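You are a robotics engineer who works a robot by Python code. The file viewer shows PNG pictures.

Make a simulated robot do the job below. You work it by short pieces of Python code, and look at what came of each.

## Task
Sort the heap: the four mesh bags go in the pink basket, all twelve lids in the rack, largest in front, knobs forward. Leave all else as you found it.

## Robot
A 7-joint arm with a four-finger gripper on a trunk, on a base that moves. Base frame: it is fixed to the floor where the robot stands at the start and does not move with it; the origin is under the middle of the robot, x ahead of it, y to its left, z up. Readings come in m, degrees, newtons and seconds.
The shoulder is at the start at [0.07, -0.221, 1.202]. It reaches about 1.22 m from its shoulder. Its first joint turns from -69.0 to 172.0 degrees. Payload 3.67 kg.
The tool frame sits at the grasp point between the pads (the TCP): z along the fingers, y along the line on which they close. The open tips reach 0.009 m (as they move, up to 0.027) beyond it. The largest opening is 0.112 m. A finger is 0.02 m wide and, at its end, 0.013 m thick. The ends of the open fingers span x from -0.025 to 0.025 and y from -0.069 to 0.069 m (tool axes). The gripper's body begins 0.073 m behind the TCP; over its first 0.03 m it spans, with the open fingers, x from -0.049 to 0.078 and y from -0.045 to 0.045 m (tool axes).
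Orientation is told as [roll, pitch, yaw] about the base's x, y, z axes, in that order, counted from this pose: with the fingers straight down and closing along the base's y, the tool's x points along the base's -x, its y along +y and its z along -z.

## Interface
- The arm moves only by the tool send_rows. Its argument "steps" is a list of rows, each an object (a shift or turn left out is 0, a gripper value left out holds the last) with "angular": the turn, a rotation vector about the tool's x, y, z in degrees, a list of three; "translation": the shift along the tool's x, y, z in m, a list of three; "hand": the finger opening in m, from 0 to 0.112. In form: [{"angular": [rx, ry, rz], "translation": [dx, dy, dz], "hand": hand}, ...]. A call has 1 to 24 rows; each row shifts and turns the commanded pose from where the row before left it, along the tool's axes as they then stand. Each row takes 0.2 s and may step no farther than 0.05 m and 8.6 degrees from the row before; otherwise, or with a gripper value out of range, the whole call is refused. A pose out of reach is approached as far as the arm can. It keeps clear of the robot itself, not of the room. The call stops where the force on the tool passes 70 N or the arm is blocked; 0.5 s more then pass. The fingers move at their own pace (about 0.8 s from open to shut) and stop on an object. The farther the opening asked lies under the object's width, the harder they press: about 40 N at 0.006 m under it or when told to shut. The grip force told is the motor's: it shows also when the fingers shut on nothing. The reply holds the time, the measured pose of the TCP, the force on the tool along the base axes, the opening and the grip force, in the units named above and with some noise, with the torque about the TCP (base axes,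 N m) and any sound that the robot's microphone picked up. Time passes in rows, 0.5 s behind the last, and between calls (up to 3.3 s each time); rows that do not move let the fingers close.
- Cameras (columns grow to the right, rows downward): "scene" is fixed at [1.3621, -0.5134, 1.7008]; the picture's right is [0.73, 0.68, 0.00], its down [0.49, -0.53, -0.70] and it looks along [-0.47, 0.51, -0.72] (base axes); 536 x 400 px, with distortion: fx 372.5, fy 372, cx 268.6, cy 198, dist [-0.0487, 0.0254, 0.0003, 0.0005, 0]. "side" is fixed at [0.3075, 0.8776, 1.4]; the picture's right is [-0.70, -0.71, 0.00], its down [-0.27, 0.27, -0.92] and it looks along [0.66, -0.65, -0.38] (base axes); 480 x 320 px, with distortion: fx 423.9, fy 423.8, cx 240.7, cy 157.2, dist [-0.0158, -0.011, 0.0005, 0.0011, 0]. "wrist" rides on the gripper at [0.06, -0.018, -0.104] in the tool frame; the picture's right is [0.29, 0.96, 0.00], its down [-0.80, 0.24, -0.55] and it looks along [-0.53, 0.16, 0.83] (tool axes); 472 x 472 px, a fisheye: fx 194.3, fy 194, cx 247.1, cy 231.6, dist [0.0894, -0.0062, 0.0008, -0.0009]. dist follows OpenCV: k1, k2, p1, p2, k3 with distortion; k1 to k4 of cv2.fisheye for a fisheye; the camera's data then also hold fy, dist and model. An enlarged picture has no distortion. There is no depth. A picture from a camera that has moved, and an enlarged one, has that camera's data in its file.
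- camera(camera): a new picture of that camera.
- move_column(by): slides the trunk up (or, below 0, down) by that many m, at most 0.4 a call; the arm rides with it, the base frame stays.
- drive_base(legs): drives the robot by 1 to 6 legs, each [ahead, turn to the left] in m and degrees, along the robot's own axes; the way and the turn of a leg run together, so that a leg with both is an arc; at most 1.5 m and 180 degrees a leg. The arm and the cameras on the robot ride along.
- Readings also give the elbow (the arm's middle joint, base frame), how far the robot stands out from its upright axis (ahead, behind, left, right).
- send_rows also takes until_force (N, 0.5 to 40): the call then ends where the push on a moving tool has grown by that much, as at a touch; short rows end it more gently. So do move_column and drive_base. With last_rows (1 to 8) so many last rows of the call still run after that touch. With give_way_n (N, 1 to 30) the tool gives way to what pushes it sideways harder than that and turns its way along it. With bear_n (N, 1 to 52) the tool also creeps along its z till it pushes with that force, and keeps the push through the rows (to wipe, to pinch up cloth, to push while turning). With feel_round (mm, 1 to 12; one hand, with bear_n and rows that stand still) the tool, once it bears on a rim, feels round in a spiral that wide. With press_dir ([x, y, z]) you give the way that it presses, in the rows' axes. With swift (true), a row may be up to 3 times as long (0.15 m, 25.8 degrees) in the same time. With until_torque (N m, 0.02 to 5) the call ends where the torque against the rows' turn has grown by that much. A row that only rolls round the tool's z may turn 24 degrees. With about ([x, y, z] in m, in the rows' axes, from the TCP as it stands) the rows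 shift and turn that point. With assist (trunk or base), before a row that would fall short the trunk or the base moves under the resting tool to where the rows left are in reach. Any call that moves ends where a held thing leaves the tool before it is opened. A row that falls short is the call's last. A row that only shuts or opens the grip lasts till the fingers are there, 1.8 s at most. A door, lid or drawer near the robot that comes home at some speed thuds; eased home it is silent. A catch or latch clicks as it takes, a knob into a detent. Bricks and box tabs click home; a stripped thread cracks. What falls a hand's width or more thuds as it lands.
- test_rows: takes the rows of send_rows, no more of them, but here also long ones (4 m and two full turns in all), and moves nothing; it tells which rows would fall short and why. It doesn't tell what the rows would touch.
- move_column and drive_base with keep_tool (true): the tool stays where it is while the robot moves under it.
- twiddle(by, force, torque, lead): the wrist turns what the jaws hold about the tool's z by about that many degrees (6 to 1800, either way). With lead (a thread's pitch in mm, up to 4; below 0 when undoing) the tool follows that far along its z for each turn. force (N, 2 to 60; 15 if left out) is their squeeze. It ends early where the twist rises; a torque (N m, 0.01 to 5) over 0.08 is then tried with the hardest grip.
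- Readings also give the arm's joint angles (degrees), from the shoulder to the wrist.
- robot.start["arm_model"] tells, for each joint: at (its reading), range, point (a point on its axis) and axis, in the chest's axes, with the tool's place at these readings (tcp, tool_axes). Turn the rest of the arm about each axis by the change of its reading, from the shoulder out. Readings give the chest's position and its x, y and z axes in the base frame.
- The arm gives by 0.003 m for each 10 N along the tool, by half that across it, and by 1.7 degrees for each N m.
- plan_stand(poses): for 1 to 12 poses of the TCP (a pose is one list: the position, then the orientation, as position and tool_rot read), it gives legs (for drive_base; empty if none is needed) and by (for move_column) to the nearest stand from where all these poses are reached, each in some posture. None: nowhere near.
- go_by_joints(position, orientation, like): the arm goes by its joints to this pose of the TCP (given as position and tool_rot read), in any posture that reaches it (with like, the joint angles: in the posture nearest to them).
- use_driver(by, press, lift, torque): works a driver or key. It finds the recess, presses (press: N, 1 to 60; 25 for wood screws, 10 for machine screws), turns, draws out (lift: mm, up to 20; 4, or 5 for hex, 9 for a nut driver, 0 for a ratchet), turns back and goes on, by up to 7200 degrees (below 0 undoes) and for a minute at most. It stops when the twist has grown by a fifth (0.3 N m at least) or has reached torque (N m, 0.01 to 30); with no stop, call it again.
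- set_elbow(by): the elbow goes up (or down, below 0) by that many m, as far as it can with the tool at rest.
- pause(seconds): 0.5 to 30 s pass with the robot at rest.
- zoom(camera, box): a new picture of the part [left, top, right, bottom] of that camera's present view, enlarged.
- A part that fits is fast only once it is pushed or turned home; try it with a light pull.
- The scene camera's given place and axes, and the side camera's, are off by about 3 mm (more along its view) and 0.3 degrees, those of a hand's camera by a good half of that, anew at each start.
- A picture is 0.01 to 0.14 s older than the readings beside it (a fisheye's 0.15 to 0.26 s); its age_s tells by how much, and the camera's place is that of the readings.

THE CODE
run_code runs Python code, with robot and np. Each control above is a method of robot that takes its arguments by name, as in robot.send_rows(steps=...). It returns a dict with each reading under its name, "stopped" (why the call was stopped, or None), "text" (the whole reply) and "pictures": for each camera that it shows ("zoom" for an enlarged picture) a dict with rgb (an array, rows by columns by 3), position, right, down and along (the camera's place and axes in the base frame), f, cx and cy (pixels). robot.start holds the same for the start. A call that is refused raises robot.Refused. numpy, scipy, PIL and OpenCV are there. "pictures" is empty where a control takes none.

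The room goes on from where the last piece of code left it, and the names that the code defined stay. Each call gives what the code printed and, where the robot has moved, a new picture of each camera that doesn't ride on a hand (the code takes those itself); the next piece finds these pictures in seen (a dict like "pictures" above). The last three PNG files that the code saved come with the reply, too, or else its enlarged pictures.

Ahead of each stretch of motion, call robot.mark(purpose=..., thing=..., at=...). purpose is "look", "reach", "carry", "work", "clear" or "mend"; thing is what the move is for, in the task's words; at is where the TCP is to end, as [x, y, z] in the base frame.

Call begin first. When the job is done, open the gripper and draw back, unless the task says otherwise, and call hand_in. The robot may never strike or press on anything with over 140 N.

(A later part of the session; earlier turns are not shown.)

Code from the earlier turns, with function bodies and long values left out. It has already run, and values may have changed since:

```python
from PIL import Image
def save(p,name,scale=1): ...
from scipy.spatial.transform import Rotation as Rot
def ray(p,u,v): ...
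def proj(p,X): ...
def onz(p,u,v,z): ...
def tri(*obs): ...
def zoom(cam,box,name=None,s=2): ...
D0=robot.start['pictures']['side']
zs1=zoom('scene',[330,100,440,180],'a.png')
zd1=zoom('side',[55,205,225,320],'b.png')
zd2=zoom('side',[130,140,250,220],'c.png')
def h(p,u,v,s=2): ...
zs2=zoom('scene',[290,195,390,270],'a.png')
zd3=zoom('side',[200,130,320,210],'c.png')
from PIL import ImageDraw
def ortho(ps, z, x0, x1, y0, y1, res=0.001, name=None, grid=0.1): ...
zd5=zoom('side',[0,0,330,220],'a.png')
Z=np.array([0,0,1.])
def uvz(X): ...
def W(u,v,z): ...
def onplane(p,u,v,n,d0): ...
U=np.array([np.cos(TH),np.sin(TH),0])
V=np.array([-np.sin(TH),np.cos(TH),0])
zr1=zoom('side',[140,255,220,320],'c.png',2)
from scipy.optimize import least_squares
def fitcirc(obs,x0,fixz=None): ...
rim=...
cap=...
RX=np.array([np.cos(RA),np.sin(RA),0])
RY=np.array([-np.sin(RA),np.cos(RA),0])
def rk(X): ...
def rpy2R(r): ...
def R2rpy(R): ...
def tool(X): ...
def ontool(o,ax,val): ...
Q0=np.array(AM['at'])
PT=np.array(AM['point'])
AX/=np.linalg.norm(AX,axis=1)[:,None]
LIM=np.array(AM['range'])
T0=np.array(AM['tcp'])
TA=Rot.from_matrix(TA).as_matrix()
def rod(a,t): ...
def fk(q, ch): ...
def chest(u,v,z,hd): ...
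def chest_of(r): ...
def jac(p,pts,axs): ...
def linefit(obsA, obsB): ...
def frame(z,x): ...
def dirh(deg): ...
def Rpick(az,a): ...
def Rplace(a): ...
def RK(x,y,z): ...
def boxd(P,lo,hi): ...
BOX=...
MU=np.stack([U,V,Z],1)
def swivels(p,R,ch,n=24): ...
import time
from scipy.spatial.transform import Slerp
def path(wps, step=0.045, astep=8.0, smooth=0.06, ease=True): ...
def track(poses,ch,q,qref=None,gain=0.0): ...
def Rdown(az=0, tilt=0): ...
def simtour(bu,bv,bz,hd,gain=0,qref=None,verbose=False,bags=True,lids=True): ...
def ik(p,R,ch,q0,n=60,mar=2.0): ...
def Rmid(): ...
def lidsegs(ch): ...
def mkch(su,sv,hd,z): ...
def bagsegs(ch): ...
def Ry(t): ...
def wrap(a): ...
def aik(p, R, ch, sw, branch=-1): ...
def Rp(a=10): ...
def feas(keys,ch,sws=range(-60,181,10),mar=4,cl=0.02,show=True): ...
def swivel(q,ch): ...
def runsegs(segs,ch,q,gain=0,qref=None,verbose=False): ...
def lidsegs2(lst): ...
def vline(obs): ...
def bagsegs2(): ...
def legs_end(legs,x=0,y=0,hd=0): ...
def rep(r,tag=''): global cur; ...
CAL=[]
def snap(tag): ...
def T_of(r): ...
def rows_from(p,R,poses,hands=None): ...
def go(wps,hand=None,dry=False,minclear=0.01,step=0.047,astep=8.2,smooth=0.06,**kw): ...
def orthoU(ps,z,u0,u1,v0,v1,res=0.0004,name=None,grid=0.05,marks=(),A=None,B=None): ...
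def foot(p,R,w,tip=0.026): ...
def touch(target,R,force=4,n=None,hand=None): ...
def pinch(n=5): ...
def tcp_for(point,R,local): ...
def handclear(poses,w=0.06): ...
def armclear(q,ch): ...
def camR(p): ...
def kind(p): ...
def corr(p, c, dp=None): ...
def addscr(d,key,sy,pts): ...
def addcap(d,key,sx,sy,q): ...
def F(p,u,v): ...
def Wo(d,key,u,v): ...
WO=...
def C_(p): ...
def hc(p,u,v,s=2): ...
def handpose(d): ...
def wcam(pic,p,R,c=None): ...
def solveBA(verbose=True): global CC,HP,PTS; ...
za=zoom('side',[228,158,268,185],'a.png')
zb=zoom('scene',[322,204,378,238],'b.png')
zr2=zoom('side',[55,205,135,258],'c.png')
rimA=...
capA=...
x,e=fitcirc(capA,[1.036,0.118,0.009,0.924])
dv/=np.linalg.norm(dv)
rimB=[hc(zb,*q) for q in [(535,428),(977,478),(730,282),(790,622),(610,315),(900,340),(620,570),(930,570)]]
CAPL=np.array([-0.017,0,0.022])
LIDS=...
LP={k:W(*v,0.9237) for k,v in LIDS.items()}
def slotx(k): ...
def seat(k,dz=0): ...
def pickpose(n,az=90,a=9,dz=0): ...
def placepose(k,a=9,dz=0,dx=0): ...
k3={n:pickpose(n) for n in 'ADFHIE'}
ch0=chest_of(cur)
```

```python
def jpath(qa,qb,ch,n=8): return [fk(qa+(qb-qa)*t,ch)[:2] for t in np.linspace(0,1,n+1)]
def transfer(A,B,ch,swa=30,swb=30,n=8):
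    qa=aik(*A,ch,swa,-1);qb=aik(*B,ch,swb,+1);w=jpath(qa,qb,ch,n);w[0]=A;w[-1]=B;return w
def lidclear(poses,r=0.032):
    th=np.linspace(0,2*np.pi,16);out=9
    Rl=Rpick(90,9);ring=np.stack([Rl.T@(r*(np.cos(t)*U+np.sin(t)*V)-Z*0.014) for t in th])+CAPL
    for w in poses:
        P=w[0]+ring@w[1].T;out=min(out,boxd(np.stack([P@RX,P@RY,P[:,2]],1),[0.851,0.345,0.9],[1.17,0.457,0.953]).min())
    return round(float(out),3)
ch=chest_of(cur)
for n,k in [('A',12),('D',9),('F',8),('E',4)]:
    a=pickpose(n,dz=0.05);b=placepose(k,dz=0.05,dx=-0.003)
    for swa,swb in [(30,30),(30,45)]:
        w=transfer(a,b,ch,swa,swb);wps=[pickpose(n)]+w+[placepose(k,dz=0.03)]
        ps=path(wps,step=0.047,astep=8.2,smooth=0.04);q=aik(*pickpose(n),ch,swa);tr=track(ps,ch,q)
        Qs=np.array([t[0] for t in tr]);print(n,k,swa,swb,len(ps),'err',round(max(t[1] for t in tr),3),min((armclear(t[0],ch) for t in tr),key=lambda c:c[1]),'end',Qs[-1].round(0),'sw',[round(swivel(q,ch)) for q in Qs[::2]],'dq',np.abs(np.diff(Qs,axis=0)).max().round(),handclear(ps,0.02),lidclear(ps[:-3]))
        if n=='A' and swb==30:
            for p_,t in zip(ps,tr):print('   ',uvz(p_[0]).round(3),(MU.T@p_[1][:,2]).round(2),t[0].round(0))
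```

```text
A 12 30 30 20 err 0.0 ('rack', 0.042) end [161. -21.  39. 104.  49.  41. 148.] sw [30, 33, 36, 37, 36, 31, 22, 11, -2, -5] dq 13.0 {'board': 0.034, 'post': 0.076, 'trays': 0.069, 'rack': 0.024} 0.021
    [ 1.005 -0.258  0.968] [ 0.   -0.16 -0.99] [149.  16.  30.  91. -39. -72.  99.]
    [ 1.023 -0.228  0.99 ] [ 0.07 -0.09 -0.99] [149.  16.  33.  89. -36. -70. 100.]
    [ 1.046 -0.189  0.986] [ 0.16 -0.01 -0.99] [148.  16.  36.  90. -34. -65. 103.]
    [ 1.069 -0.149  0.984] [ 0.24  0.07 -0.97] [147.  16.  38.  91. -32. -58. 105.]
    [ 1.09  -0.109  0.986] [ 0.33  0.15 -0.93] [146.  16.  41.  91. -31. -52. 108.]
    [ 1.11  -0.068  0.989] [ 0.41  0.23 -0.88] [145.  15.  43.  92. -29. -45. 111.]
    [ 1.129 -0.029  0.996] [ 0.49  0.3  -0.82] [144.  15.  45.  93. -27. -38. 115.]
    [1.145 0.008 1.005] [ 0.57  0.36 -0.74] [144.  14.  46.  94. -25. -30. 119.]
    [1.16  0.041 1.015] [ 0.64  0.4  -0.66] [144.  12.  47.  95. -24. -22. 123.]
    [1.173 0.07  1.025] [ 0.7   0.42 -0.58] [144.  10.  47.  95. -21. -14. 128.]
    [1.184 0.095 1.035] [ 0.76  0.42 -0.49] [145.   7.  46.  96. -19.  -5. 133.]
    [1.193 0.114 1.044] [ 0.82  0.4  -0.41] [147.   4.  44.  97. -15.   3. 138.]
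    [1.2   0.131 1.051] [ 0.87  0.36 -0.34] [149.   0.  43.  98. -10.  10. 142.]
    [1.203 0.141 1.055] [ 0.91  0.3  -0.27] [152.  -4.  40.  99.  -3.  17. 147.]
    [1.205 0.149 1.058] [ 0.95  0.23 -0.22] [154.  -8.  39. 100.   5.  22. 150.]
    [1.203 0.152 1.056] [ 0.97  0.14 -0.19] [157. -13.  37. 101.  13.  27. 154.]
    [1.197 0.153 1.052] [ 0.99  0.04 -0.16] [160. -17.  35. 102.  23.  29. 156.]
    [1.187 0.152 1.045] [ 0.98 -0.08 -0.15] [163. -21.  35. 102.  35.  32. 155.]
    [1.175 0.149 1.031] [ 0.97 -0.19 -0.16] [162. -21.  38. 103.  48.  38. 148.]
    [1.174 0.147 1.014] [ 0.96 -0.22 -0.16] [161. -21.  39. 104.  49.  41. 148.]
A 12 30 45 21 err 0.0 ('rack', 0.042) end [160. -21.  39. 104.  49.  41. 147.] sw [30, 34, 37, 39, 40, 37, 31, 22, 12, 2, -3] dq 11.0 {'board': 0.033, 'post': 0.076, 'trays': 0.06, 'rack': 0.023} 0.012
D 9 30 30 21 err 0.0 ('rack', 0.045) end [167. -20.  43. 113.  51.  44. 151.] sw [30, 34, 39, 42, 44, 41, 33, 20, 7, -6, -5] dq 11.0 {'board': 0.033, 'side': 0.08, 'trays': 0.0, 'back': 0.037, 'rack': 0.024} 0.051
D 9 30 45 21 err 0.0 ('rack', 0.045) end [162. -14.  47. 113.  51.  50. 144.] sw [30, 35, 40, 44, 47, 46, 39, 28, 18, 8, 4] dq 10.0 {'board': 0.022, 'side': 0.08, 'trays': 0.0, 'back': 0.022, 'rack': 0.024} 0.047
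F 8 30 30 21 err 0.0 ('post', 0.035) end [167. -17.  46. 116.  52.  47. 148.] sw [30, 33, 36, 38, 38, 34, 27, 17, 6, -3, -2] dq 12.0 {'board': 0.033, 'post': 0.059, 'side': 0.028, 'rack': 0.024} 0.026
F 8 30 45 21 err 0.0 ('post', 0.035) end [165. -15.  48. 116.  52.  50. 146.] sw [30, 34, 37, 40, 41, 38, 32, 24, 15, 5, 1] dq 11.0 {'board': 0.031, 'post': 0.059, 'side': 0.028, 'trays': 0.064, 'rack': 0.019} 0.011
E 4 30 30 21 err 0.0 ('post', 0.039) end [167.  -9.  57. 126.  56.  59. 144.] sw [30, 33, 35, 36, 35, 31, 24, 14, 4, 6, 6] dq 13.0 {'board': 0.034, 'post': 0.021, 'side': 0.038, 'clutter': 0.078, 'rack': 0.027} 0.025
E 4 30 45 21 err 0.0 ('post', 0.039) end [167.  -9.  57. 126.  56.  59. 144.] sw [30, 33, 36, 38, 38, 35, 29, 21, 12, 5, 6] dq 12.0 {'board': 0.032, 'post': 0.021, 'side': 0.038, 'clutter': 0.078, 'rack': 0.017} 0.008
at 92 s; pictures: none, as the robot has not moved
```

```python
from scipy.optimize import minimize
KX=np.array([[[0,-a[2],a[1]],[a[2],0,-a[0]],[-a[1],a[0],0]] for a in AX]);KX2=KX@KX;I3=np.eye(3)
def fk(q,ch):
    t_=np.radians(q-Q0);Ri=I3+np.sin(t_)[:,None,None]*KX+(1-np.cos(t_))[:,None,None]*KX2
    R=ch[1];t=ch[0];pts=np.empty((7,3));axs=np.empty((7,3))
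    for i in range(7):
        pi=R@PT[i]+t;pts[i]=pi;axs[i]=R@AX[i];R=R@Ri[i];t=pi-R@PT[i]
    return R@T0+t,R@TA,pts,axs
def rv(M):
    v=0.5*np.array([M[2,1]-M[1,2],M[0,2]-M[2,0],M[1,0]-M[0,1]]);s=np.linalg.norm(v);return v*(np.arctan2(s,(np.trace(M)-1)/2)/s) if s>1e-9 else v
def cr(a,b): return a[:,[1,2,0]]*b[:,[2,0,1]]-a[:,[2,0,1]]*b[:,[1,2,0]]
def fasttrack(ps,ch,q,sub=2):
    out=[];pp,RR,pts,axs=fk(q,ch)
    for w in ps:
        for f in ([0.34,0.5,1,1] if sub>1 else [0.5,1]):
            e=np.r_[w[0]-pp,rv(w[1]@RR.T)*0.3]*f;J=np.vstack([cr(axs,pp-pts).T,axs.T*0.3])
            q=q+np.degrees(J.T@np.linalg.solve(J@J.T+1e-5*np.eye(6),e));pp,RR,pts,axs=fk(q,ch)
        out.append((q,pts))
    return out
HPTS=np.array([[sx*0.027,sy*0.035,z] for sx in(-1,1) for sy in(-1,1) for z in(0.027,-0.03)]+[[sx*0.03,sy*0.042,z] for sx in(-1,1) for sy in(-1,1) for z in(-0.073,-0.14)]+[[-0.049,sy*0.022,z] for sy in(-1,1) for z in(-0.088,-0.125)]+[[0.085,y,z] for y in(-0.04,0) for z in(-0.1,-0.13)])
MK=np.stack([RX,RY,Z],1);tt=np.linspace(0,1,12)[:,None]
def clearances(ps,tr,rl=0.0,extra=None):
    P=np.array([w[0] for w in ps]);Rm=np.array([w[1] for w in ps])
    pts=np.array([t[1] for t in tr]);A=pts[:,3][:,None]+(pts[:,5]-pts[:,3])[:,None]*tt[None];r=np.r_[0.065,np.full(10,0.05),0.054]
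    ca=np.min([(boxd(A@MU,*b)-r).min(1) for b in BOX.values()]+[(boxd(A@MK,[0.851,0.345,0.9],[1.17,0.457,0.953])-r).min(1)],0)
    loc=HPTS
    if rl:
        Rl=Rpick(90,9);loc=np.vstack([HPTS,np.stack([Rl.T@(rl*(np.cos(t)*U+np.sin(t)*V)-Z*0.014) for t in np.linspace(0,2*np.pi,12,endpoint=False)])+CAPL])
    H=P[:,None]+np.einsum('nij,kj->nki',Rm,loc)
    bs=[boxd(H@MU,*b).min(1) for k,b in BOX.items() if k!='board']+[boxd(H@MU,[0.9,-0.37,0.84],[1.4,0.1,0.926]).min(1),boxd(H@MK,[0.851,0.345,0.9],[1.17,0.457,0.953]).min(1)]
    if extra is not None: bs.append(boxd(H@MK,*extra).min(1))
    return ca,np.min(bs,0)
def mids(A,B,x):
    sl=Slerp([0,1],Rot.from_matrix([A[1],B[1]]));o=[]
    for j,t in enumerate((1/3,2/3)):
        o.append((A[0]+(B[0]-A[0])*t+x[6*j:6*j+3]*0.05,(Rot.from_rotvec(x[6*j+3:6*j+6]*0.2)*sl(t)).as_matrix()))
    return o
def densify(wps,n=20):
    P=np.array([w[0] for w in wps]);Rs=Rot.from_matrix([w[1] for w in wps]);s=np.linspace(0,len(wps)-1,n+1)[1:];k=np.arange(len(wps))
    Pp=np.stack([np.interp(s,k,P[:,i]) for i in range(3)],1);Rr=Slerp(k,Rs)(s).as_matrix()
    L=np.maximum(np.linalg.norm(np.diff(P,axis=0),axis=1)/0.047,np.degrees((Rs[:-1].inv()*Rs[1:]).magnitude())/8.2).sum()
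    return [(Pp[i],Rr[i]) for i in range(n)],L
def optpath(A,B,ch,q,swend,rl=0.0,extra=None,x0=None,it=400,ws=0.01):
    def cost(x):
        ps,L=densify([A]+mids(A,B,x)+[B],18);tr=fasttrack(ps,ch,q,1);Qs=np.array([t[0] for t in tr])
        mg=np.minimum(Qs-LIM[:,0],LIM[:,1]-Qs);ca,chd=clearances(ps,tr,rl,extra)
        dq=np.abs(np.diff(np.vstack([q,Qs]),axis=0)).max(1)
        return L+0.02*(np.maximum(12-mg,0)**2).sum()+4000*(np.maximum(0.04-ca[:-1],0)**2).sum()+6000*(np.maximum(0.03-chd[:-1],0)**2).sum()+ws*(swivel(Qs[-1],ch)-swend)**2+0.02*(np.maximum(dq-12,0)**2).sum()+0.15*(x**2).sum()
    s=minimize(cost,np.zeros(12) if x0 is None else x0,method='L-BFGS-B',options={'maxfun':it*3,'eps':1e-3,'maxiter':40})
    return s.x,s.fun
def report(wps,ch,q,rl=0,extra=None,show=False,**kw):
    ps=path(wps,**{'step':0.047,'astep':8.2,'smooth':0.05,**kw});tr=fasttrack(ps,ch,q);Qs=np.array([t[0] for t in tr]);ca,chd=clearances(ps,tr,rl,extra)
    print(len(ps),'rows end',Qs[-1].round(0),'sw',[round(swivel(q,ch)) for q in Qs[::3]],round(swivel(Qs[-1],ch)),'marg',np.minimum(Qs-LIM[:,0],LIM[:,1]-Qs).min(0).round(0),'dq',np.abs(np.diff(Qs,axis=0)).max().round(),'arm',ca.min().round(3),'hand',chd.round(3)[[0,1,2,-3,-2,-1]],chd[2:-2].min().round(3))
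    if show:
        for p_,t,c in zip(ps,tr,chd):print('   ',uvz(p_[0]).round(3),(MU.T@p_[1][:,2]).round(2),t[0].round(0),round(c,3))
    return Qs[-1]
ch=chest_of(cur);t=time.time()
for n,k,sw in [('A',12,45),('F',8,30)]:
    a=pickpose(n,dz=0.045);b=placepose(k,dz=0.055,dx=-0.005);q=aik(*a,ch,sw)
    x,f=optpath(a,b,ch,q,20,0.032);print(x.round(2),f,time.time()-t)
    qe=report([pickpose(n),a]+mids(a,b,x)+[b,placepose(k,dz=0.03)],ch,aik(*pickpose(n),ch,sw),0.032,show=n=='A')
    report([placepose(k,dz=0.03),b]+mids(a,b,x)[::-1]+[a,pickpose(n)],ch,qe)
```

```text
[ 0.31 -0.17  0.49  1.56  0.21  1.47  0.87 -0.6  -0.1   2.29 -1.58  1.67] 20.92907075737045 2.900914192199707
20 rows end [150. -11.  48. 104.  48.  53. 134.] sw [45, 54, 61, 62, 59, 34, 16] 16 marg [ 19.  12.  88.  32. 113.  35.  37.] dq 14.0 arm 0.04 hand [0.009 0.029 0.03  0.03  0.026 0.009] 0.028
    [ 1.005 -0.258  0.968] [ 0.   -0.15 -0.99] [142.  24.  44.  90. -51. -80. 107.] 0.009
    [ 1.016 -0.239  0.994] [ 0.06 -0.04 -1.  ] [142.  26.  46.  89. -47. -78. 108.] 0.029
    [ 1.026 -0.219  1.001] [ 0.13  0.08 -0.99] [141.  27.  49.  89. -43. -75. 111.] 0.03
    [ 1.037 -0.199  1.008] [ 0.19  0.19 -0.96] [140.  29.  51.  89. -40. -70. 113.] 0.032
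    [ 1.048 -0.179  1.015] [ 0.27  0.29 -0.92] [139.  31.  53.  90. -37. -65. 115.] 0.034
    [ 1.059 -0.159  1.021] [ 0.34  0.39 -0.86] [138.  32.  55.  91. -34. -59. 117.] 0.038
    [ 1.07  -0.14   1.026] [ 0.41  0.47 -0.78] [136.  34.  57.  93. -32. -53. 119.] 0.041
    [ 1.08  -0.123  1.027] [ 0.5   0.52 -0.69] [135.  35.  58.  95. -31. -44. 121.] 0.041
    [ 1.091 -0.107  1.026] [ 0.58  0.55 -0.6 ] [134.  36.  59.  98. -31. -34. 124.] 0.039
    [ 1.102 -0.091  1.024] [ 0.66  0.56 -0.5 ] [133.  36.  59. 101. -31. -24. 127.] 0.039
    [ 1.113 -0.075  1.022] [ 0.73  0.56 -0.39] [132.  36.  58. 104. -31. -13. 129.] 0.039
    [ 1.124 -0.06   1.02 ] [ 0.8   0.54 -0.27] [131.  35.  57. 106. -30.  -2. 131.] 0.04
    [ 1.135 -0.044  1.018] [ 0.85  0.51 -0.16] [130.  33.  56. 108. -28.  10. 133.] 0.041
    [ 1.145 -0.019  1.019] [ 0.9   0.42 -0.08] [133.  28.  52. 111. -22.  23. 134.] 0.044
    [1.15  0.013 1.022] [ 0.95  0.31 -0.07] [138.  20.  48. 112.  -9.  33. 135.] 0.048
    [1.155 0.046 1.026] [ 0.98  0.18 -0.08] [143.  12.  47. 112.   5.  40. 135.] 0.035
    [1.16  0.079 1.03 ] [ 0.99  0.05 -0.1 ] [147.   4.  47. 111.  19.  45. 135.] 0.028
    [1.164 0.111 1.034] [ 0.99 -0.07 -0.12] [150.  -3.  47. 108.  33.  48. 135.] 0.03
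    [1.17  0.144 1.032] [ 0.97 -0.2  -0.15] [151.  -9.  49. 104.  47.  51. 133.] 0.026
    [1.174 0.147 1.014] [ 0.96 -0.22 -0.16] [150. -11.  48. 104.  48.  53. 134.] 0.009
20 rows end [140.  26.  46.  92. -54. -79. 110.] sw [16, 34, 58, 64, 63, 56, 48] 48 marg [ 19.  14.  86.  32. 110.  34.  36.] dq 15.0 arm 0.037 hand [0.044 0.042 0.044 0.037 0.007 0.   ] 0.037
[ 0.19  0.09  0.38  0.91  0.16  1.07  0.75 -0.94 -0.2   1.76 -1.38  1.2 ] 18.859265207961812 8.850114345550537
19 rows end [156.  -8.  54. 116.  50.  59. 137.] sw [30, 38, 43, 47, 47, 26, 15] 15 marg [ 13.  15.  93.  21. 114.  41.  35.] dq 14.0 arm 0.036 hand [0.009 0.029 0.03  0.028 0.026 0.009] 0.028
19 rows end [143.  17.  29.  83. -41. -72.  95.] sw [16, 33, 48, 46, 43, 37, 32] 32 marg [ 13.  17.  93.  21. 115.  41.  37.] dq 14.0 arm 0.033 hand [0.044 0.042 0.039 0.036 0.007 0.   ] 0.036
at 92 s; pictures: none, as the robot has not moved
```

```python
def Rx_(az,tilt=0,taz=-30):
    t=dirh(taz);a=np.radians(tilt);return frame(-np.cos(a)*Z+np.sin(a)*t,dirh(az))
hov=pickpose('A',dz=0.03)
wps=[(W(1.05,-0.74,0.89),Rx_(133,15,-45)),(W(0.96,-0.70,0.94),Rx_(130,15,-40)),(W(0.80,-0.57,0.99),Rx_(125,8)),(W(0.785,-0.33,1.0),Rx_(110,0)),(W(0.88,-0.24,1.0),Rpick(97,5)),(hov[0]+Z*0.012-U*0.02,hov[1]),hov]
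ch=chest_of(cur);report([T_of(cur)]+wps,ch,np.array(cur['joint angles']),show=True)
```

```text
20 rows end [144.  23.  41.  90. -49. -78. 105.] sw [54, 60, 67, 72, 67, 53, 43] 42 marg [ 11.  46. 100.  29. 100.  27.  66.] dq 10.0 arm 0.055 hand [0.059 0.102 0.134 0.035 0.025 0.016] 0.035
    [ 1.063 -0.747  0.832] [ 0.18 -0.19 -0.97] [110.  31.  47.  31. -57. -74.  14.] 0.059
    [ 1.048 -0.74   0.875] [ 0.18 -0.18 -0.97] [115.  33.  46.  36. -58. -76.  17.] 0.102
    [ 1.018 -0.726  0.907] [ 0.19 -0.18 -0.97] [121.  37.  44.  45. -59. -76.  22.] 0.134
    [ 0.98  -0.708  0.928] [ 0.19 -0.17 -0.97] [127.  41.  43.  55. -61. -76.  27.] 0.131
    [ 0.943 -0.685  0.944] [ 0.19 -0.16 -0.97] [133.  45.  41.  64. -63. -77.  32.] 0.114
    [ 0.908 -0.658  0.956] [ 0.17 -0.14 -0.98] [138.  48.  40.  71. -64. -79.  37.] 0.097
    [ 0.873 -0.629  0.967] [ 0.16 -0.11 -0.98] [143.  51.  38.  78. -64. -81.  41.] 0.08
    [ 0.838 -0.601  0.978] [ 0.14 -0.09 -0.99] [148.  54.  37.  84. -64. -84.  45.] 0.078
    [ 0.809 -0.566  0.987] [ 0.12 -0.07 -0.99] [152.  56.  37.  90. -64. -87.  50.] 0.083
    [ 0.797 -0.521  0.992] [ 0.09 -0.06 -0.99] [155.  56.  36.  95. -63. -88.  57.] 0.067
    [ 0.794 -0.475  0.994] [ 0.07 -0.05 -1.  ] [156.  55.  37.  99. -60. -88.  64.] 0.062
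    [ 0.791 -0.428  0.996] [ 0.05 -0.03 -1.  ] [158.  54.  37. 103. -58. -88.  71.] 0.063
    [ 0.788 -0.382  0.998] [ 0.02 -0.02 -1.  ] [159.  52.  38. 107. -55. -88.  78.] 0.065
    [ 0.794 -0.336  0.999] [ 0.01 -0.01 -1.  ] [159.  49.  39. 109. -52. -87.  85.] 0.06
    [ 0.819 -0.298  1.   ] [ 0.01 -0.03 -1.  ] [157.  44.  40. 109. -50. -84.  92.] 0.055
    [ 0.853 -0.266  1.   ] [ 0.01 -0.06 -1.  ] [156.  38.  41. 108. -48. -81.  98.] 0.048
    [ 0.896 -0.248  0.997] [ 0.01 -0.1  -1.  ] [153.  33.  41. 104. -48. -79. 103.] 0.042
    [ 0.941 -0.251  0.991] [ 0.01 -0.13 -0.99] [150.  28.  41.  98. -48. -79. 105.] 0.035
    [ 0.986 -0.258  0.982] [ 0.   -0.15 -0.99] [146.  24.  41.  92. -48. -79. 106.] 0.025
    [ 1.005 -0.258  0.973] [-0.   -0.16 -0.99] [144.  23.  41.  90. -49. -78. 105.] 0.016
at 92 s; pictures: none, as the robot has not moved
```

```python
def here():
    d={'r':cur,'wrist':robot.camera(camera='wrist')['pictures']['wrist']};return handpose(d)
def run(wps,hand=None,rl=0,minarm=0.015,start=None,step=0.047,astep=8.2,smooth=0.05,ease=True,**kw):
    p,R=start if start is not None else here();ps=path([(p,R)]+wps,step=step,astep=astep,smooth=smooth,ease=ease);ch=chest_of(cur)
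    tr=fasttrack(ps,ch,np.array(cur['joint angles']));ca,chd=clearances(ps,tr,rl)
    assert ca.min()>minarm and len(ps)<=24,(ca.min(),len(ps))
    r=robot.send_rows(steps=rows_from(p,R,ps,hand),**kw);rep(r)
    p2,R2=here();print('    %d rows; pred'%len(ps),tr[-1][0].round(0),'miss mm',((p2-wps[-1][0])*1000).round(1),'deg',np.degrees(rv(R2@wps[-1][1].T)).round(2))
    return r
def wview(d,box,name=None,s=2):
    z=zoom('wrist',box,name,s);return wcam(z,*handpose(d))
def draw(p,polys,name,s=2,cols=None):
    im=Image.fromarray(p['rgb']).resize((p['rgb'].shape[1]*s,p['rgb'].shape[0]*s),Image.LANCZOS);dr=ImageDraw.Draw(im)
    for i,P in enumerate(polys):
        uv=(proj(p,P)+0.5)*s-0.5;c=(cols or [(255,0,0),(0,255,0),(255,255,0),(0,255,255),(255,0,255)])[i%len(cols or range(5))]
        for a in uv: dr.ellipse([a[0]-1,a[1]-1,a[0]+1,a[1]+1],fill=c)
    if name: im.save(name)
    return im
def circ(c,n,r,k=24):
    a=np.cross(n,[0.3,0.5,0.8]);a/=np.linalg.norm(a);b=np.cross(n,a);t=np.linspace(0,2*np.pi,k,endpoint=False)[:,None];return c+r*(np.cos(t)*a+np.sin(t)*b)
DIM={6:(0.0316,0.0091),7:(0.0365,0.0101),8:(0.0414,0.0111),9:(0.0465,0.012),10:(0.0515,0.013)}
SZ=dict(A=6,B=6,C=6,D=6,F=6,H=6,E=7,G=7,I=7,L8=8,L9=9,L10=10)
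def lidpolys(c,n,sz): return [circ(c+n*0.0008,n,DIM[sz][1],16),circ(c-n*0.0104,n,DIM[sz][0],40),circ(c-n*0.0104,n,DIM[sz][0]-0.0063,32)]
robot.mark(purpose='reach',thing='lid, 6 cm',at=pickpose('A')[0].tolist())
r=run(wps,hand=0.038)
d16=snap('hovA');wv=wview(d16,[190,130,330,270]);draw(wv,lidpolys(LP['A'],Z,6),'a.png');save(d16['wrist'],'b.png',2)
d16['dz']=zoom('side',[205,105,305,195],'c.png')
```

```text
stop: None uvz [ 1.0069 -0.2585  0.9751] xyz [1.0304, 0.1375, 0.9751] rot [-0.1, -8.9, -67.9] F [-0.2, 0.3, 0.0] M [-0.02, 0.0, -0.02] w 0.0388 gf 0.1
    q [143.   23.7  43.   89.9 -50.2 -79.8 106.3] sw 44 ('post', 0.065) chest [0.2592, 0.3343, 0.9007] [0.2599, 0.3336, -3.0] []
    20 rows; pred [144.  23.  41.  90. -49. -78. 105.] miss mm [1.4 0.6 2.4] deg [0.08 0.09 0.05]
at 97 s; pictures: scene, side, a.png, b.png, c.png
```

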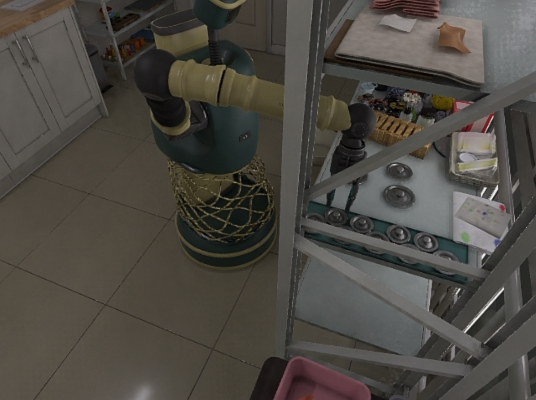

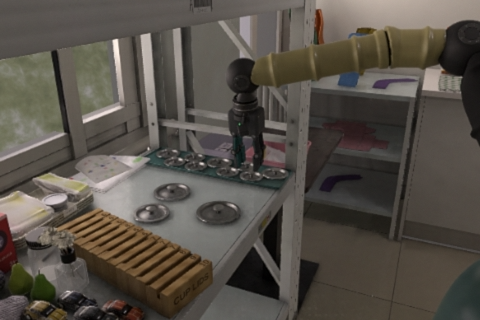

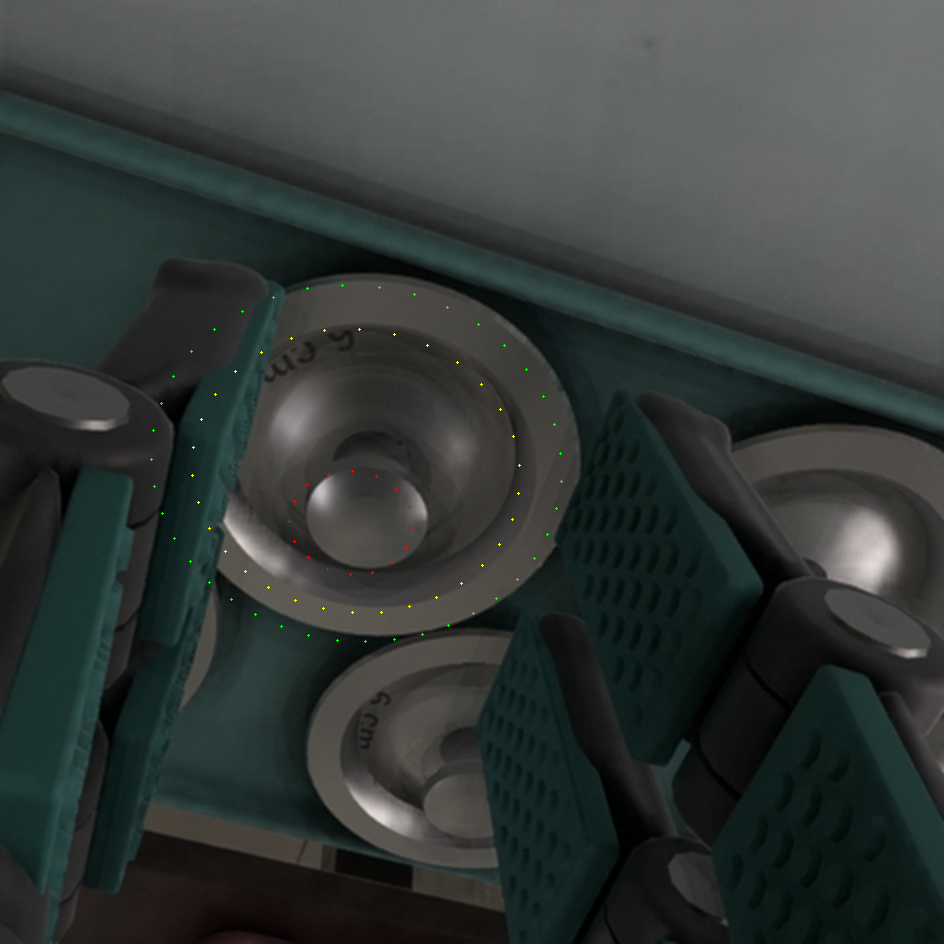

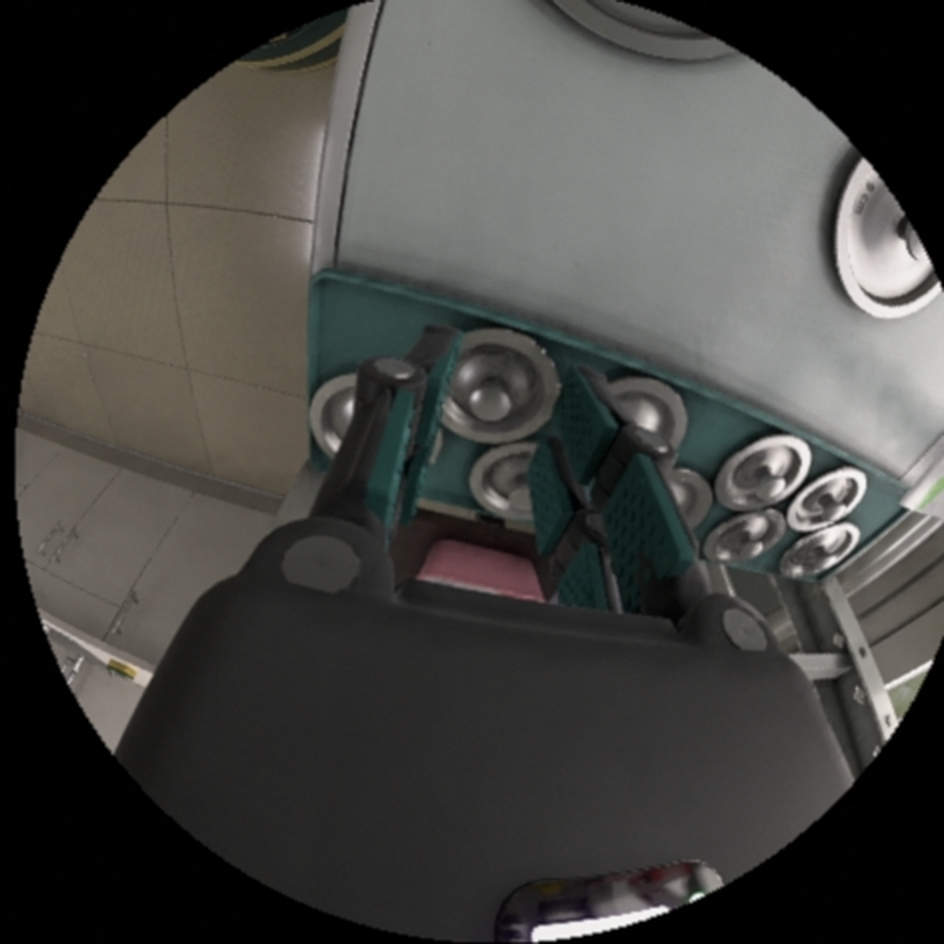

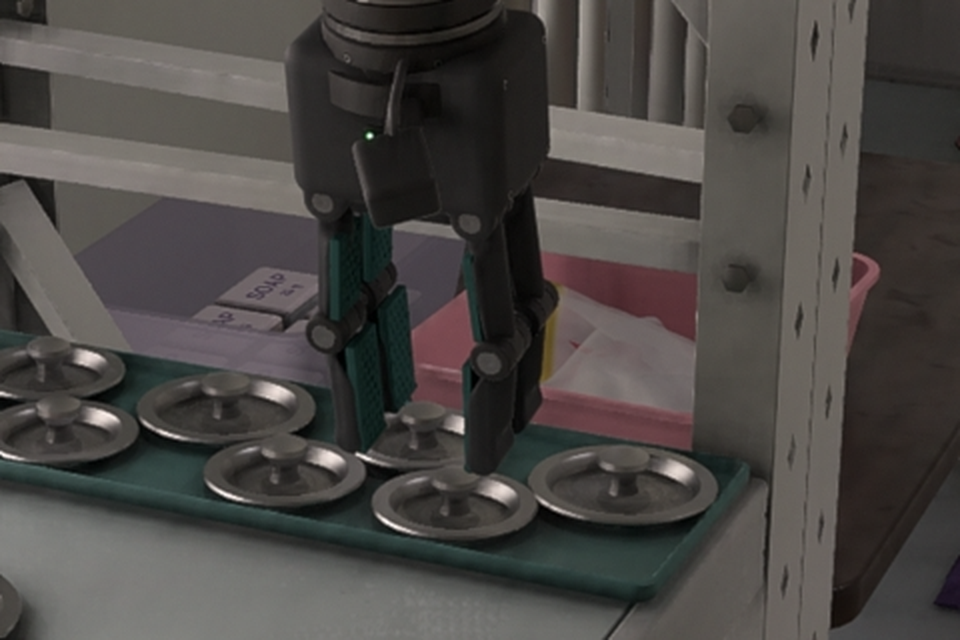

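```python
p,R=handpose(d16)
def perp(o,X):
    c,d=ray(*o);v=X-c;return (d*(v@d)-v)*1000
for sy,q in [(1,(322,203)),(-1,(468,223))]: print('cap obs-pred mm (uvz)',uvz(perp(hc(d16['dz'],*q),p+R@[HP[4],sy*HP[5],HP[6]])))
print('A side',uvz(perp(hc(d16['dz'],457,477),LP['A']+Z*0.0008)))
def fitlid(cam,cap_pts,rim_pts,sz,c0,n=Z,s=2,free_n=False,extra=()):
    def res(x):
        c=x[:3];nn=n if not free_n else Rot.from_rotvec(x[3:6]).apply(n);o=[]
        for cm,cp,rp in [(cam,cap_pts,rim_pts)]+list(extra):
            for pts,off,r in [(cp,0.0008,DIM[sz][1]),(rp,-0.0104,DIM[sz][0]-0.0002)]:
                cc=c+nn*off
                for q in pts: o.append(np.linalg.norm(onplane(*h(cm,*q,s),nn,nn@cc)-cc)-r)
        if free_n:o.append((x[3:6]@n)*0.01)
        return o
    sres=least_squares(res,np.r_[c0,0,0,0] if free_n else c0,x_scale=0.001)
    return sres.x[:3],(Rot.from_rotvec(sres.x[3:6]).apply(n) if free_n else n),np.abs(sres.fun).max()
c,n,e=fitlid(wv,[(306,515),(428,518),(368,568),(368,467)],[(365,274),(580,465),(380,635),(222,577),(500,318),(520,585),(290,288)],6,LP['A']);print(uvz(c),e,uvz(c-LP['A'])*1000)
print('reading',uvz(cur['position']),'fk',uvz(fk(np.array(cur['joint angles']),chest_of(cur))[0]),'mean',uvz(p))
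wfull=wcam(d16['wrist'],p,R)
for nm,loc,q in [('base-y',[HP[4],-HP[5],HP[6]],(320,563)),('base+y',[HP[4],HP[5],HP[6]],(742,629))]: print(nm,R.T@perp(h(wfull,*q),p+R@loc))
for nm,q in [('kn-y',(66,397)),('kn+y',(878,622))]: print(nm,R.T@(onplane(*h(wv,*q),R[:,0],R[:,0]@p+HP[4])-p))
for nm,q,xx in [('tip-y',(284,291),0.025),('tip+y',(622,391),0.025),('tip+y2',(527,612),-0.005)]: print(nm,R.T@(onplane(*h(wv,*q),R[:,0],R[:,0]@p+xx)-p))
for d in CAL: print(d['tag'],uvz((fk(np.array(d['r']['joint angles']),chest_of(d['r']))[0]-handpose(d)[0])*1000).round(1),end='; ')
```

```text
cap obs-pred mm (uvz) [-1.3528 -0.7708  0.4031]
cap obs-pred mm (uvz) [-0.2702 -0.3995  0.7695]
A side [-0.6984 -0.2002 -0.1617]
[ 1.0067 -0.2759  0.925 ] 0.0005867752954680332 [1.7077 2.7437 1.3023]
reading [ 1.0069 -0.2585  0.9751] fk [ 1.0054 -0.2563  0.9753] mean [ 1.0065 -0.2583  0.9752]
base-y [-0.0605 -0.1305 -0.1237]
base+y [0.1199 0.0506 0.0633]
kn-y [ 0.0265 -0.0327 -0.0225]
kn+y [ 0.0265  0.0338 -0.0219]
tip-y [ 0.025  -0.0193  0.0265]
tip+y [0.025  0.021  0.0276]
tip+y2 [-0.005   0.0205  0.0261]
tuck [-0.9 -0.1 -1. ]; stand [0.5 0.5 1. ]; overY [1.5 0.1 0.8]; touchY [-0.2  0.3  0.3]; pinchY [-0.4  0.5  0.6]; carryY [0.7 0.7 0.7]; relY [0.6 0.8 0.2]; overP [-1.   0.1 -1.2]; pinchP [-1.7  2.1 -0.7]; liftP [-0.8  0.7  1.2]; overB [0.4 0.9 1.7]; relP [ 1.1  1.  -0.6]; overO [-0.1  1.9  0.2]; pinchO [0.2 2.  0.2]; overB2 [0.7 1.4 1.5]; relO [0.5 0.5 1.7]; hovA [-1.1  2.1  0.1];
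at 97 s; pictures: none, as the robot has not moved
```

```python
def slide_to_z(cam,c,z):
    d=c-cam['position'];return cam['position']+d*(z-cam['position'][2])/d[2]
LP['A']=slide_to_z(wv,c,0.924)-U*0.0007;print(uvz(LP['A']))
g=pickpose('A')
robot.mark(purpose='reach',thing='lid, 6 cm',at=g[0].tolist())
r=run([g],step=0.012,ease=False,until_force=3)
d17=snap('atA');z_=C_(zoom('side',[232,150,278,190]));p,R=handpose(d17)
draw(z_,lidpolys(LP['A'],Z,6)+[p+np.array([[sx*0.025,sy*0.019,0.027] for sx in(1,-1,0.2,-0.2) for sy in(1,-1)])@R.T],'a.png')
wv=wview(d17,[190,140,320,260]);draw(wv,lidpolys(LP['A'],Z,6),'b.png')
```

```text
[ 1.0061 -0.2765  0.924 ]
 stop: None uvz [ 1.0039 -0.2572  0.9425] xyz [1.0272, 0.1376, 0.9425] rot [-0.2, -8.9, -67.9] F [-0.3, -0.5, 0.0] M [-0.01, 0.02, -0.02] w 0.0388 gf 0.0
    q [141.7  24.   42.2  92.1 -51.5 -77.1 107.8] sw 44 ('post', 0.063) chest [0.2587, 0.3332, 0.9021] [0.2599, 0.3336, -3.1] []
    3 rows; pred [142.  24.  42.  92. -51. -77. 108.] miss mm [-0.4 -1.8 -0.6] deg [0.06 0.2  0.01]
at 99 s; pictures: scene, side, a.png, b.png
```

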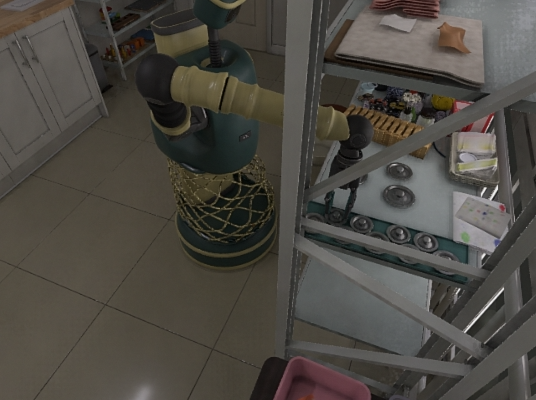

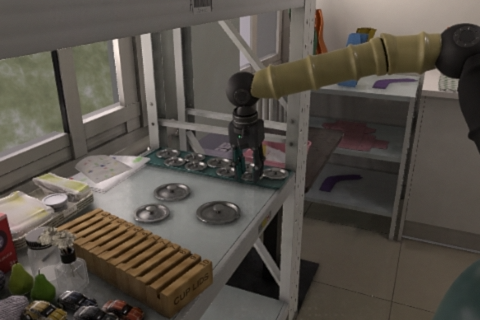

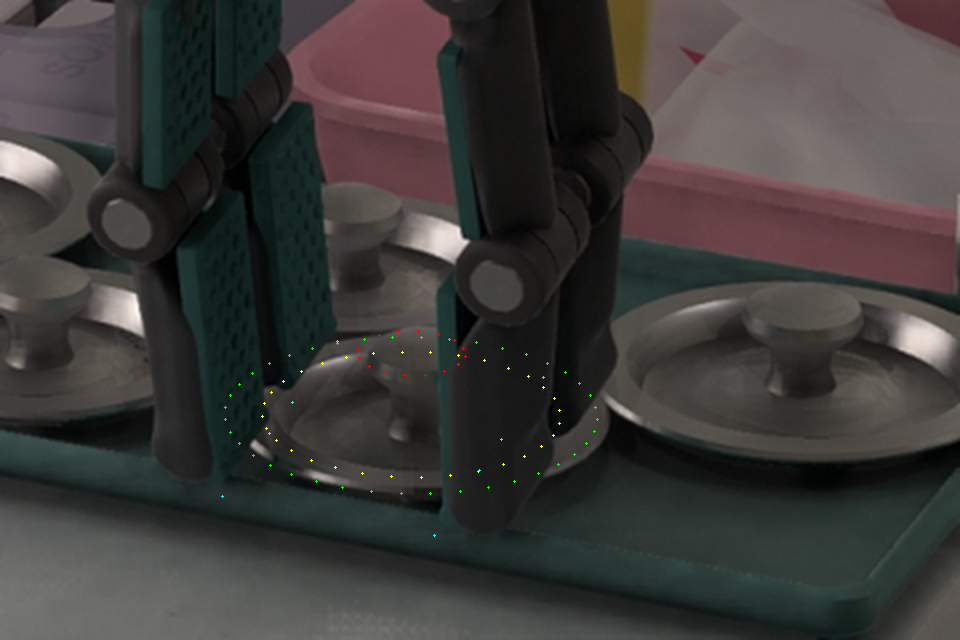

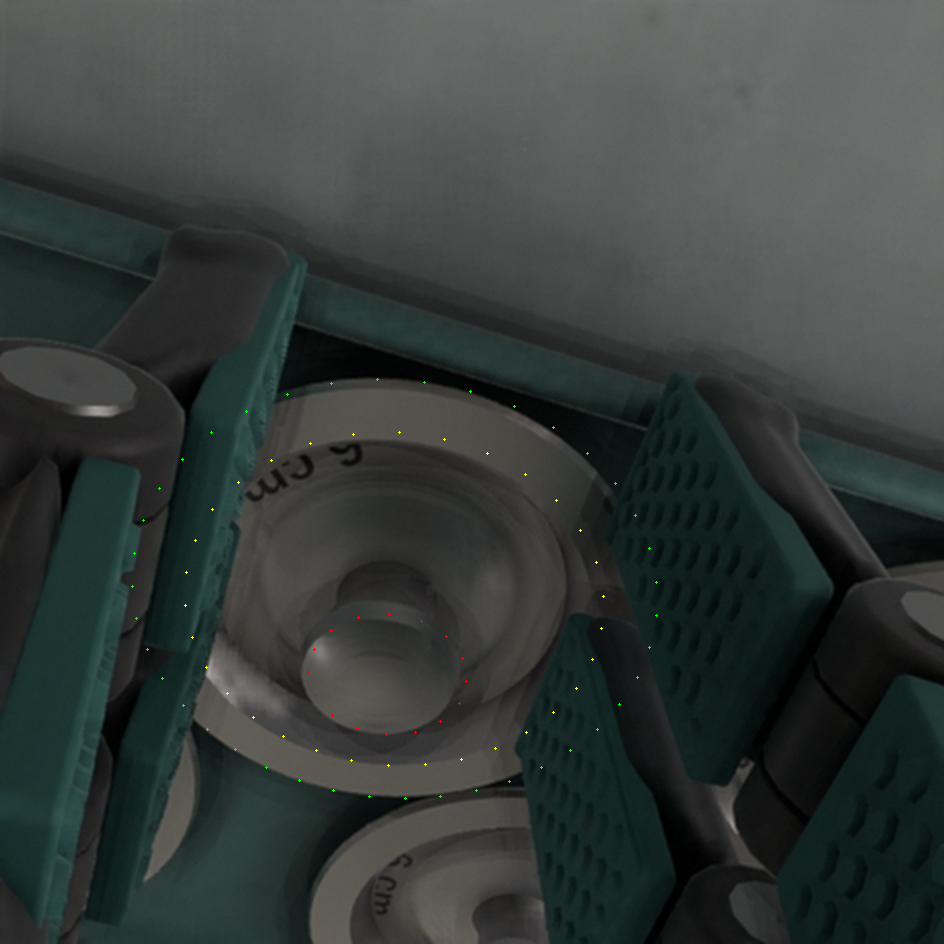

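```python
def knuckle(w,sx,sy):
    y=w/2+0.0135;return np.array([sx*HP[4],sy*y,HP[6]+np.sqrt(0.057**2-(y-HP[5])**2)])
for sy,q,qw_ in [(1,(127,223),None),(-1,(496,286),(67,380))]:
    print('side kn',R.T@perp(h(z_,*q),p+R@knuckle(0.0388,1,sy)),knuckle(0.0388,1,sy))
def tri_tool(*obs): X,e=tri(*obs);return R.T@(X-p),e
print('kn-y',tri_tool(h(z_,496,286),h(wv,67,380)))
print('tip-y',tri_tool(h(z_,441,527),h(wv,306,262)))
print('tip+y',tri_tool(h(z_,222,482),h(wv,672,373)))
print('tip+y -x inner',tri_tool(h(z_,290,388),h(wv,571,614)))
print('tip+y -x outer',tri_tool(h(z_,335,337),h(wv,516,748)))
print('cap',tri_tool(h(z_,420,349),h(wv,381,676)))
```

```text
side kn [-1.4893 -0.5896 -1.7681] [ 0.0265  0.0329 -0.022 ]
side kn [-1.0831  0.4481 -1.8833] [ 0.0265 -0.0329 -0.022 ]
kn-y (array([ 0.027 , -0.0327, -0.0247]), [0.0005, 0.0005])
tip-y (array([ 0.0252, -0.0198,  0.0252]), [0.0005, 0.0005])
tip+y (array([0.0259, 0.0188, 0.0235]), [0.0003, 0.0003])
tip+y -x inner (array([-0.0033,  0.0188,  0.023 ]), [0.0003, 0.0003])
tip+y -x outer (array([-0.0249,  0.0198,  0.0261]), [0.0005, 0.0005])
cap (array([-0.0152, -0.0003,  0.019 ]), [0.0004, 0.0004])
at 99 s; pictures: none, as the robot has not moved
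```

```python
r=robot.send_rows(steps=[{'hand':0.011}]);rep(r)
d18=snap('gripA');wv=wview(d18,[190,140,320,260]);draw(wv,lidpolys(LP['A'],Z,6),'b.png')
z_=C_(zoom('side',[232,150,278,190]));draw(z_,lidpolys(LP['A'],Z,6),'a.png')
```

```text
stop: None uvz [ 1.0057 -0.2558  0.9415] xyz [1.0283, 0.1396, 0.9415] rot [-0.2, -8.9, -67.9] F [0.0, 0.0, 0.1] M [-0.04, -0.01, -0.02] w 0.0193 gf 25.3
    q [141.7  23.9  42.3  92.  -51.4 -77.1 107.9] sw 44 ('post', 0.064) chest [0.2588, 0.3332, 0.9021] [0.2599, 0.3336, -3.1] []
at 100 s; pictures: scene, side, b.png, a.png
```

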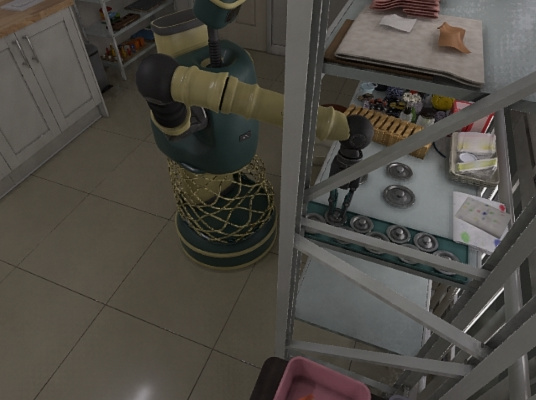

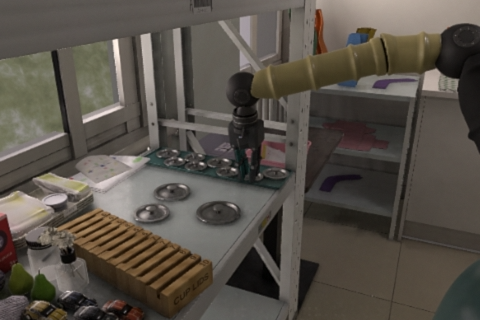

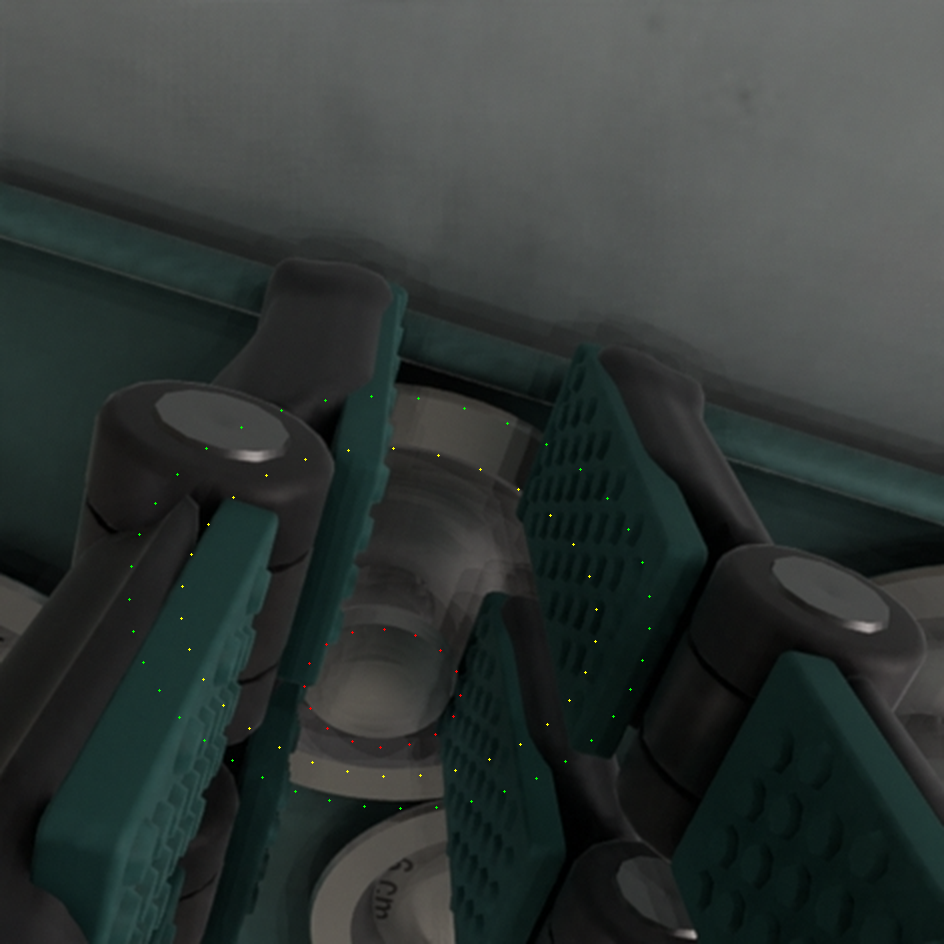

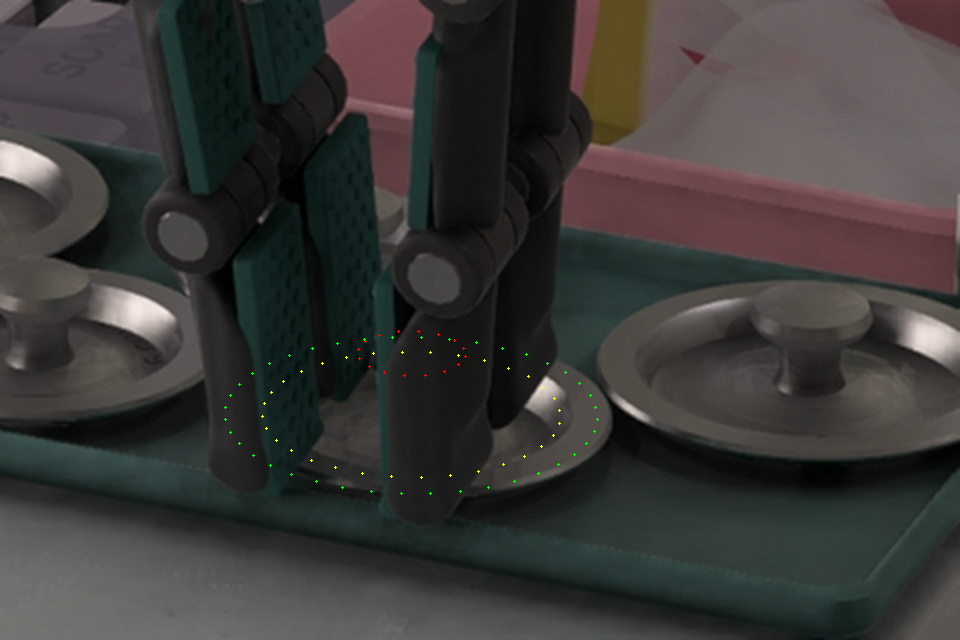

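```python
XS={}
def carry(k,sz,a=9,swend=18,dzpre=None,go_=True,beta=None):
    p,R=here();ch=chest_of(cur);q=np.array(cur['joint angles']);rl=DIM[sz][0];beta=a if beta is None else beta
    dzpre=rl-0.011+0.009 if dzpre is None else dzpre
    A=(p+Z*0.045,R);pre=placepose(k,beta,dz=dzpre);B=placepose(k,beta,dz=dzpre+0.022,dx=-0.006)
    qa=fasttrack([A],ch,q)[-1][0];extra=([slotx(k+1)-0.016,0.36,0.9],[1.17,0.44,1.0]) if k<12 else None
    x,f=optpath(A,B,ch,qa,swend,rl,None,x0=XS.get('c'));XS['c']=x
    wps=[A]+mids(A,B,x)+[B,pre];report([(p,R)]+wps,ch,q,rl,extra)
    robot.mark(purpose='carry',thing='lid, %d cm'%sz,at=placepose(k,beta)[0].tolist())
    if go_: return run(wps,rl=rl,start=(p,R))
    return wps
XS['c']=np.array([0.31,-0.17,0.49,1.56,0.21,1.47,0.87,-0.6,-0.1,2.29,-1.58,1.67])
r=carry(12,6)
def slotpolys(k,z=0.9526): return [np.array([RK(slotx(k)+s*0.0057,y,z) for y in np.linspace(0.347,0.456,23)]) for s in(-1,1)]
NL=Rpick(90,9).T@Z
d19=snap('preA');p,R=handpose(d19)
zs_=C_(zoom('side',[60,170,140,240]));draw(zs_,lidpolys(p+R@CAPL,R@NL,6)+slotpolys(12),'a.png')
wv=wview(d19,[170,110,340,280]);draw(wv,lidpolys(p+R@CAPL,R@NL,6)+slotpolys(12),'b.png')
zc_=C_(zoom('scene',[385,95,455,160]));draw(zc_,lidpolys(p+R@CAPL,R@NL,6)+slotpolys(12),'c.png')
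```

```text
20 rows end [151. -11.  48. 103.  48.  52. 135.] sw [44, 53, 60, 61, 57, 33, 15] 15 marg [ 18.  12.  89.  32. 114.  36.  35.] dq 14.0 arm 0.04 hand [0.008 0.028 0.03  0.029 0.025 0.008] 0.029
 stop: None uvz [1.1746 0.1468 1.0112] xyz [1.0341, 0.5761, 1.0112] rot [1.7, 81.3, -168.8] F [-0.5, 0.3, 0.0] M [-0.01, 0.03, 0.0] w 0.0193 gf 39.9
    q [149.1  -9.8  49.2 103.8  46.6  53.8 133. ] sw 17 ('rack', 0.039) chest [0.2583, 0.3331, 0.901] [0.2599, 0.3336, -3.1] []
    20 rows; pred [151. -11.  48. 103.  48.  52. 135.] miss mm [ 0.7 -1.4 -2. ] deg [-0.2  -0.37  0.22]
at 104 s; pictures: scene, side, a.png, b.png, c.png
```

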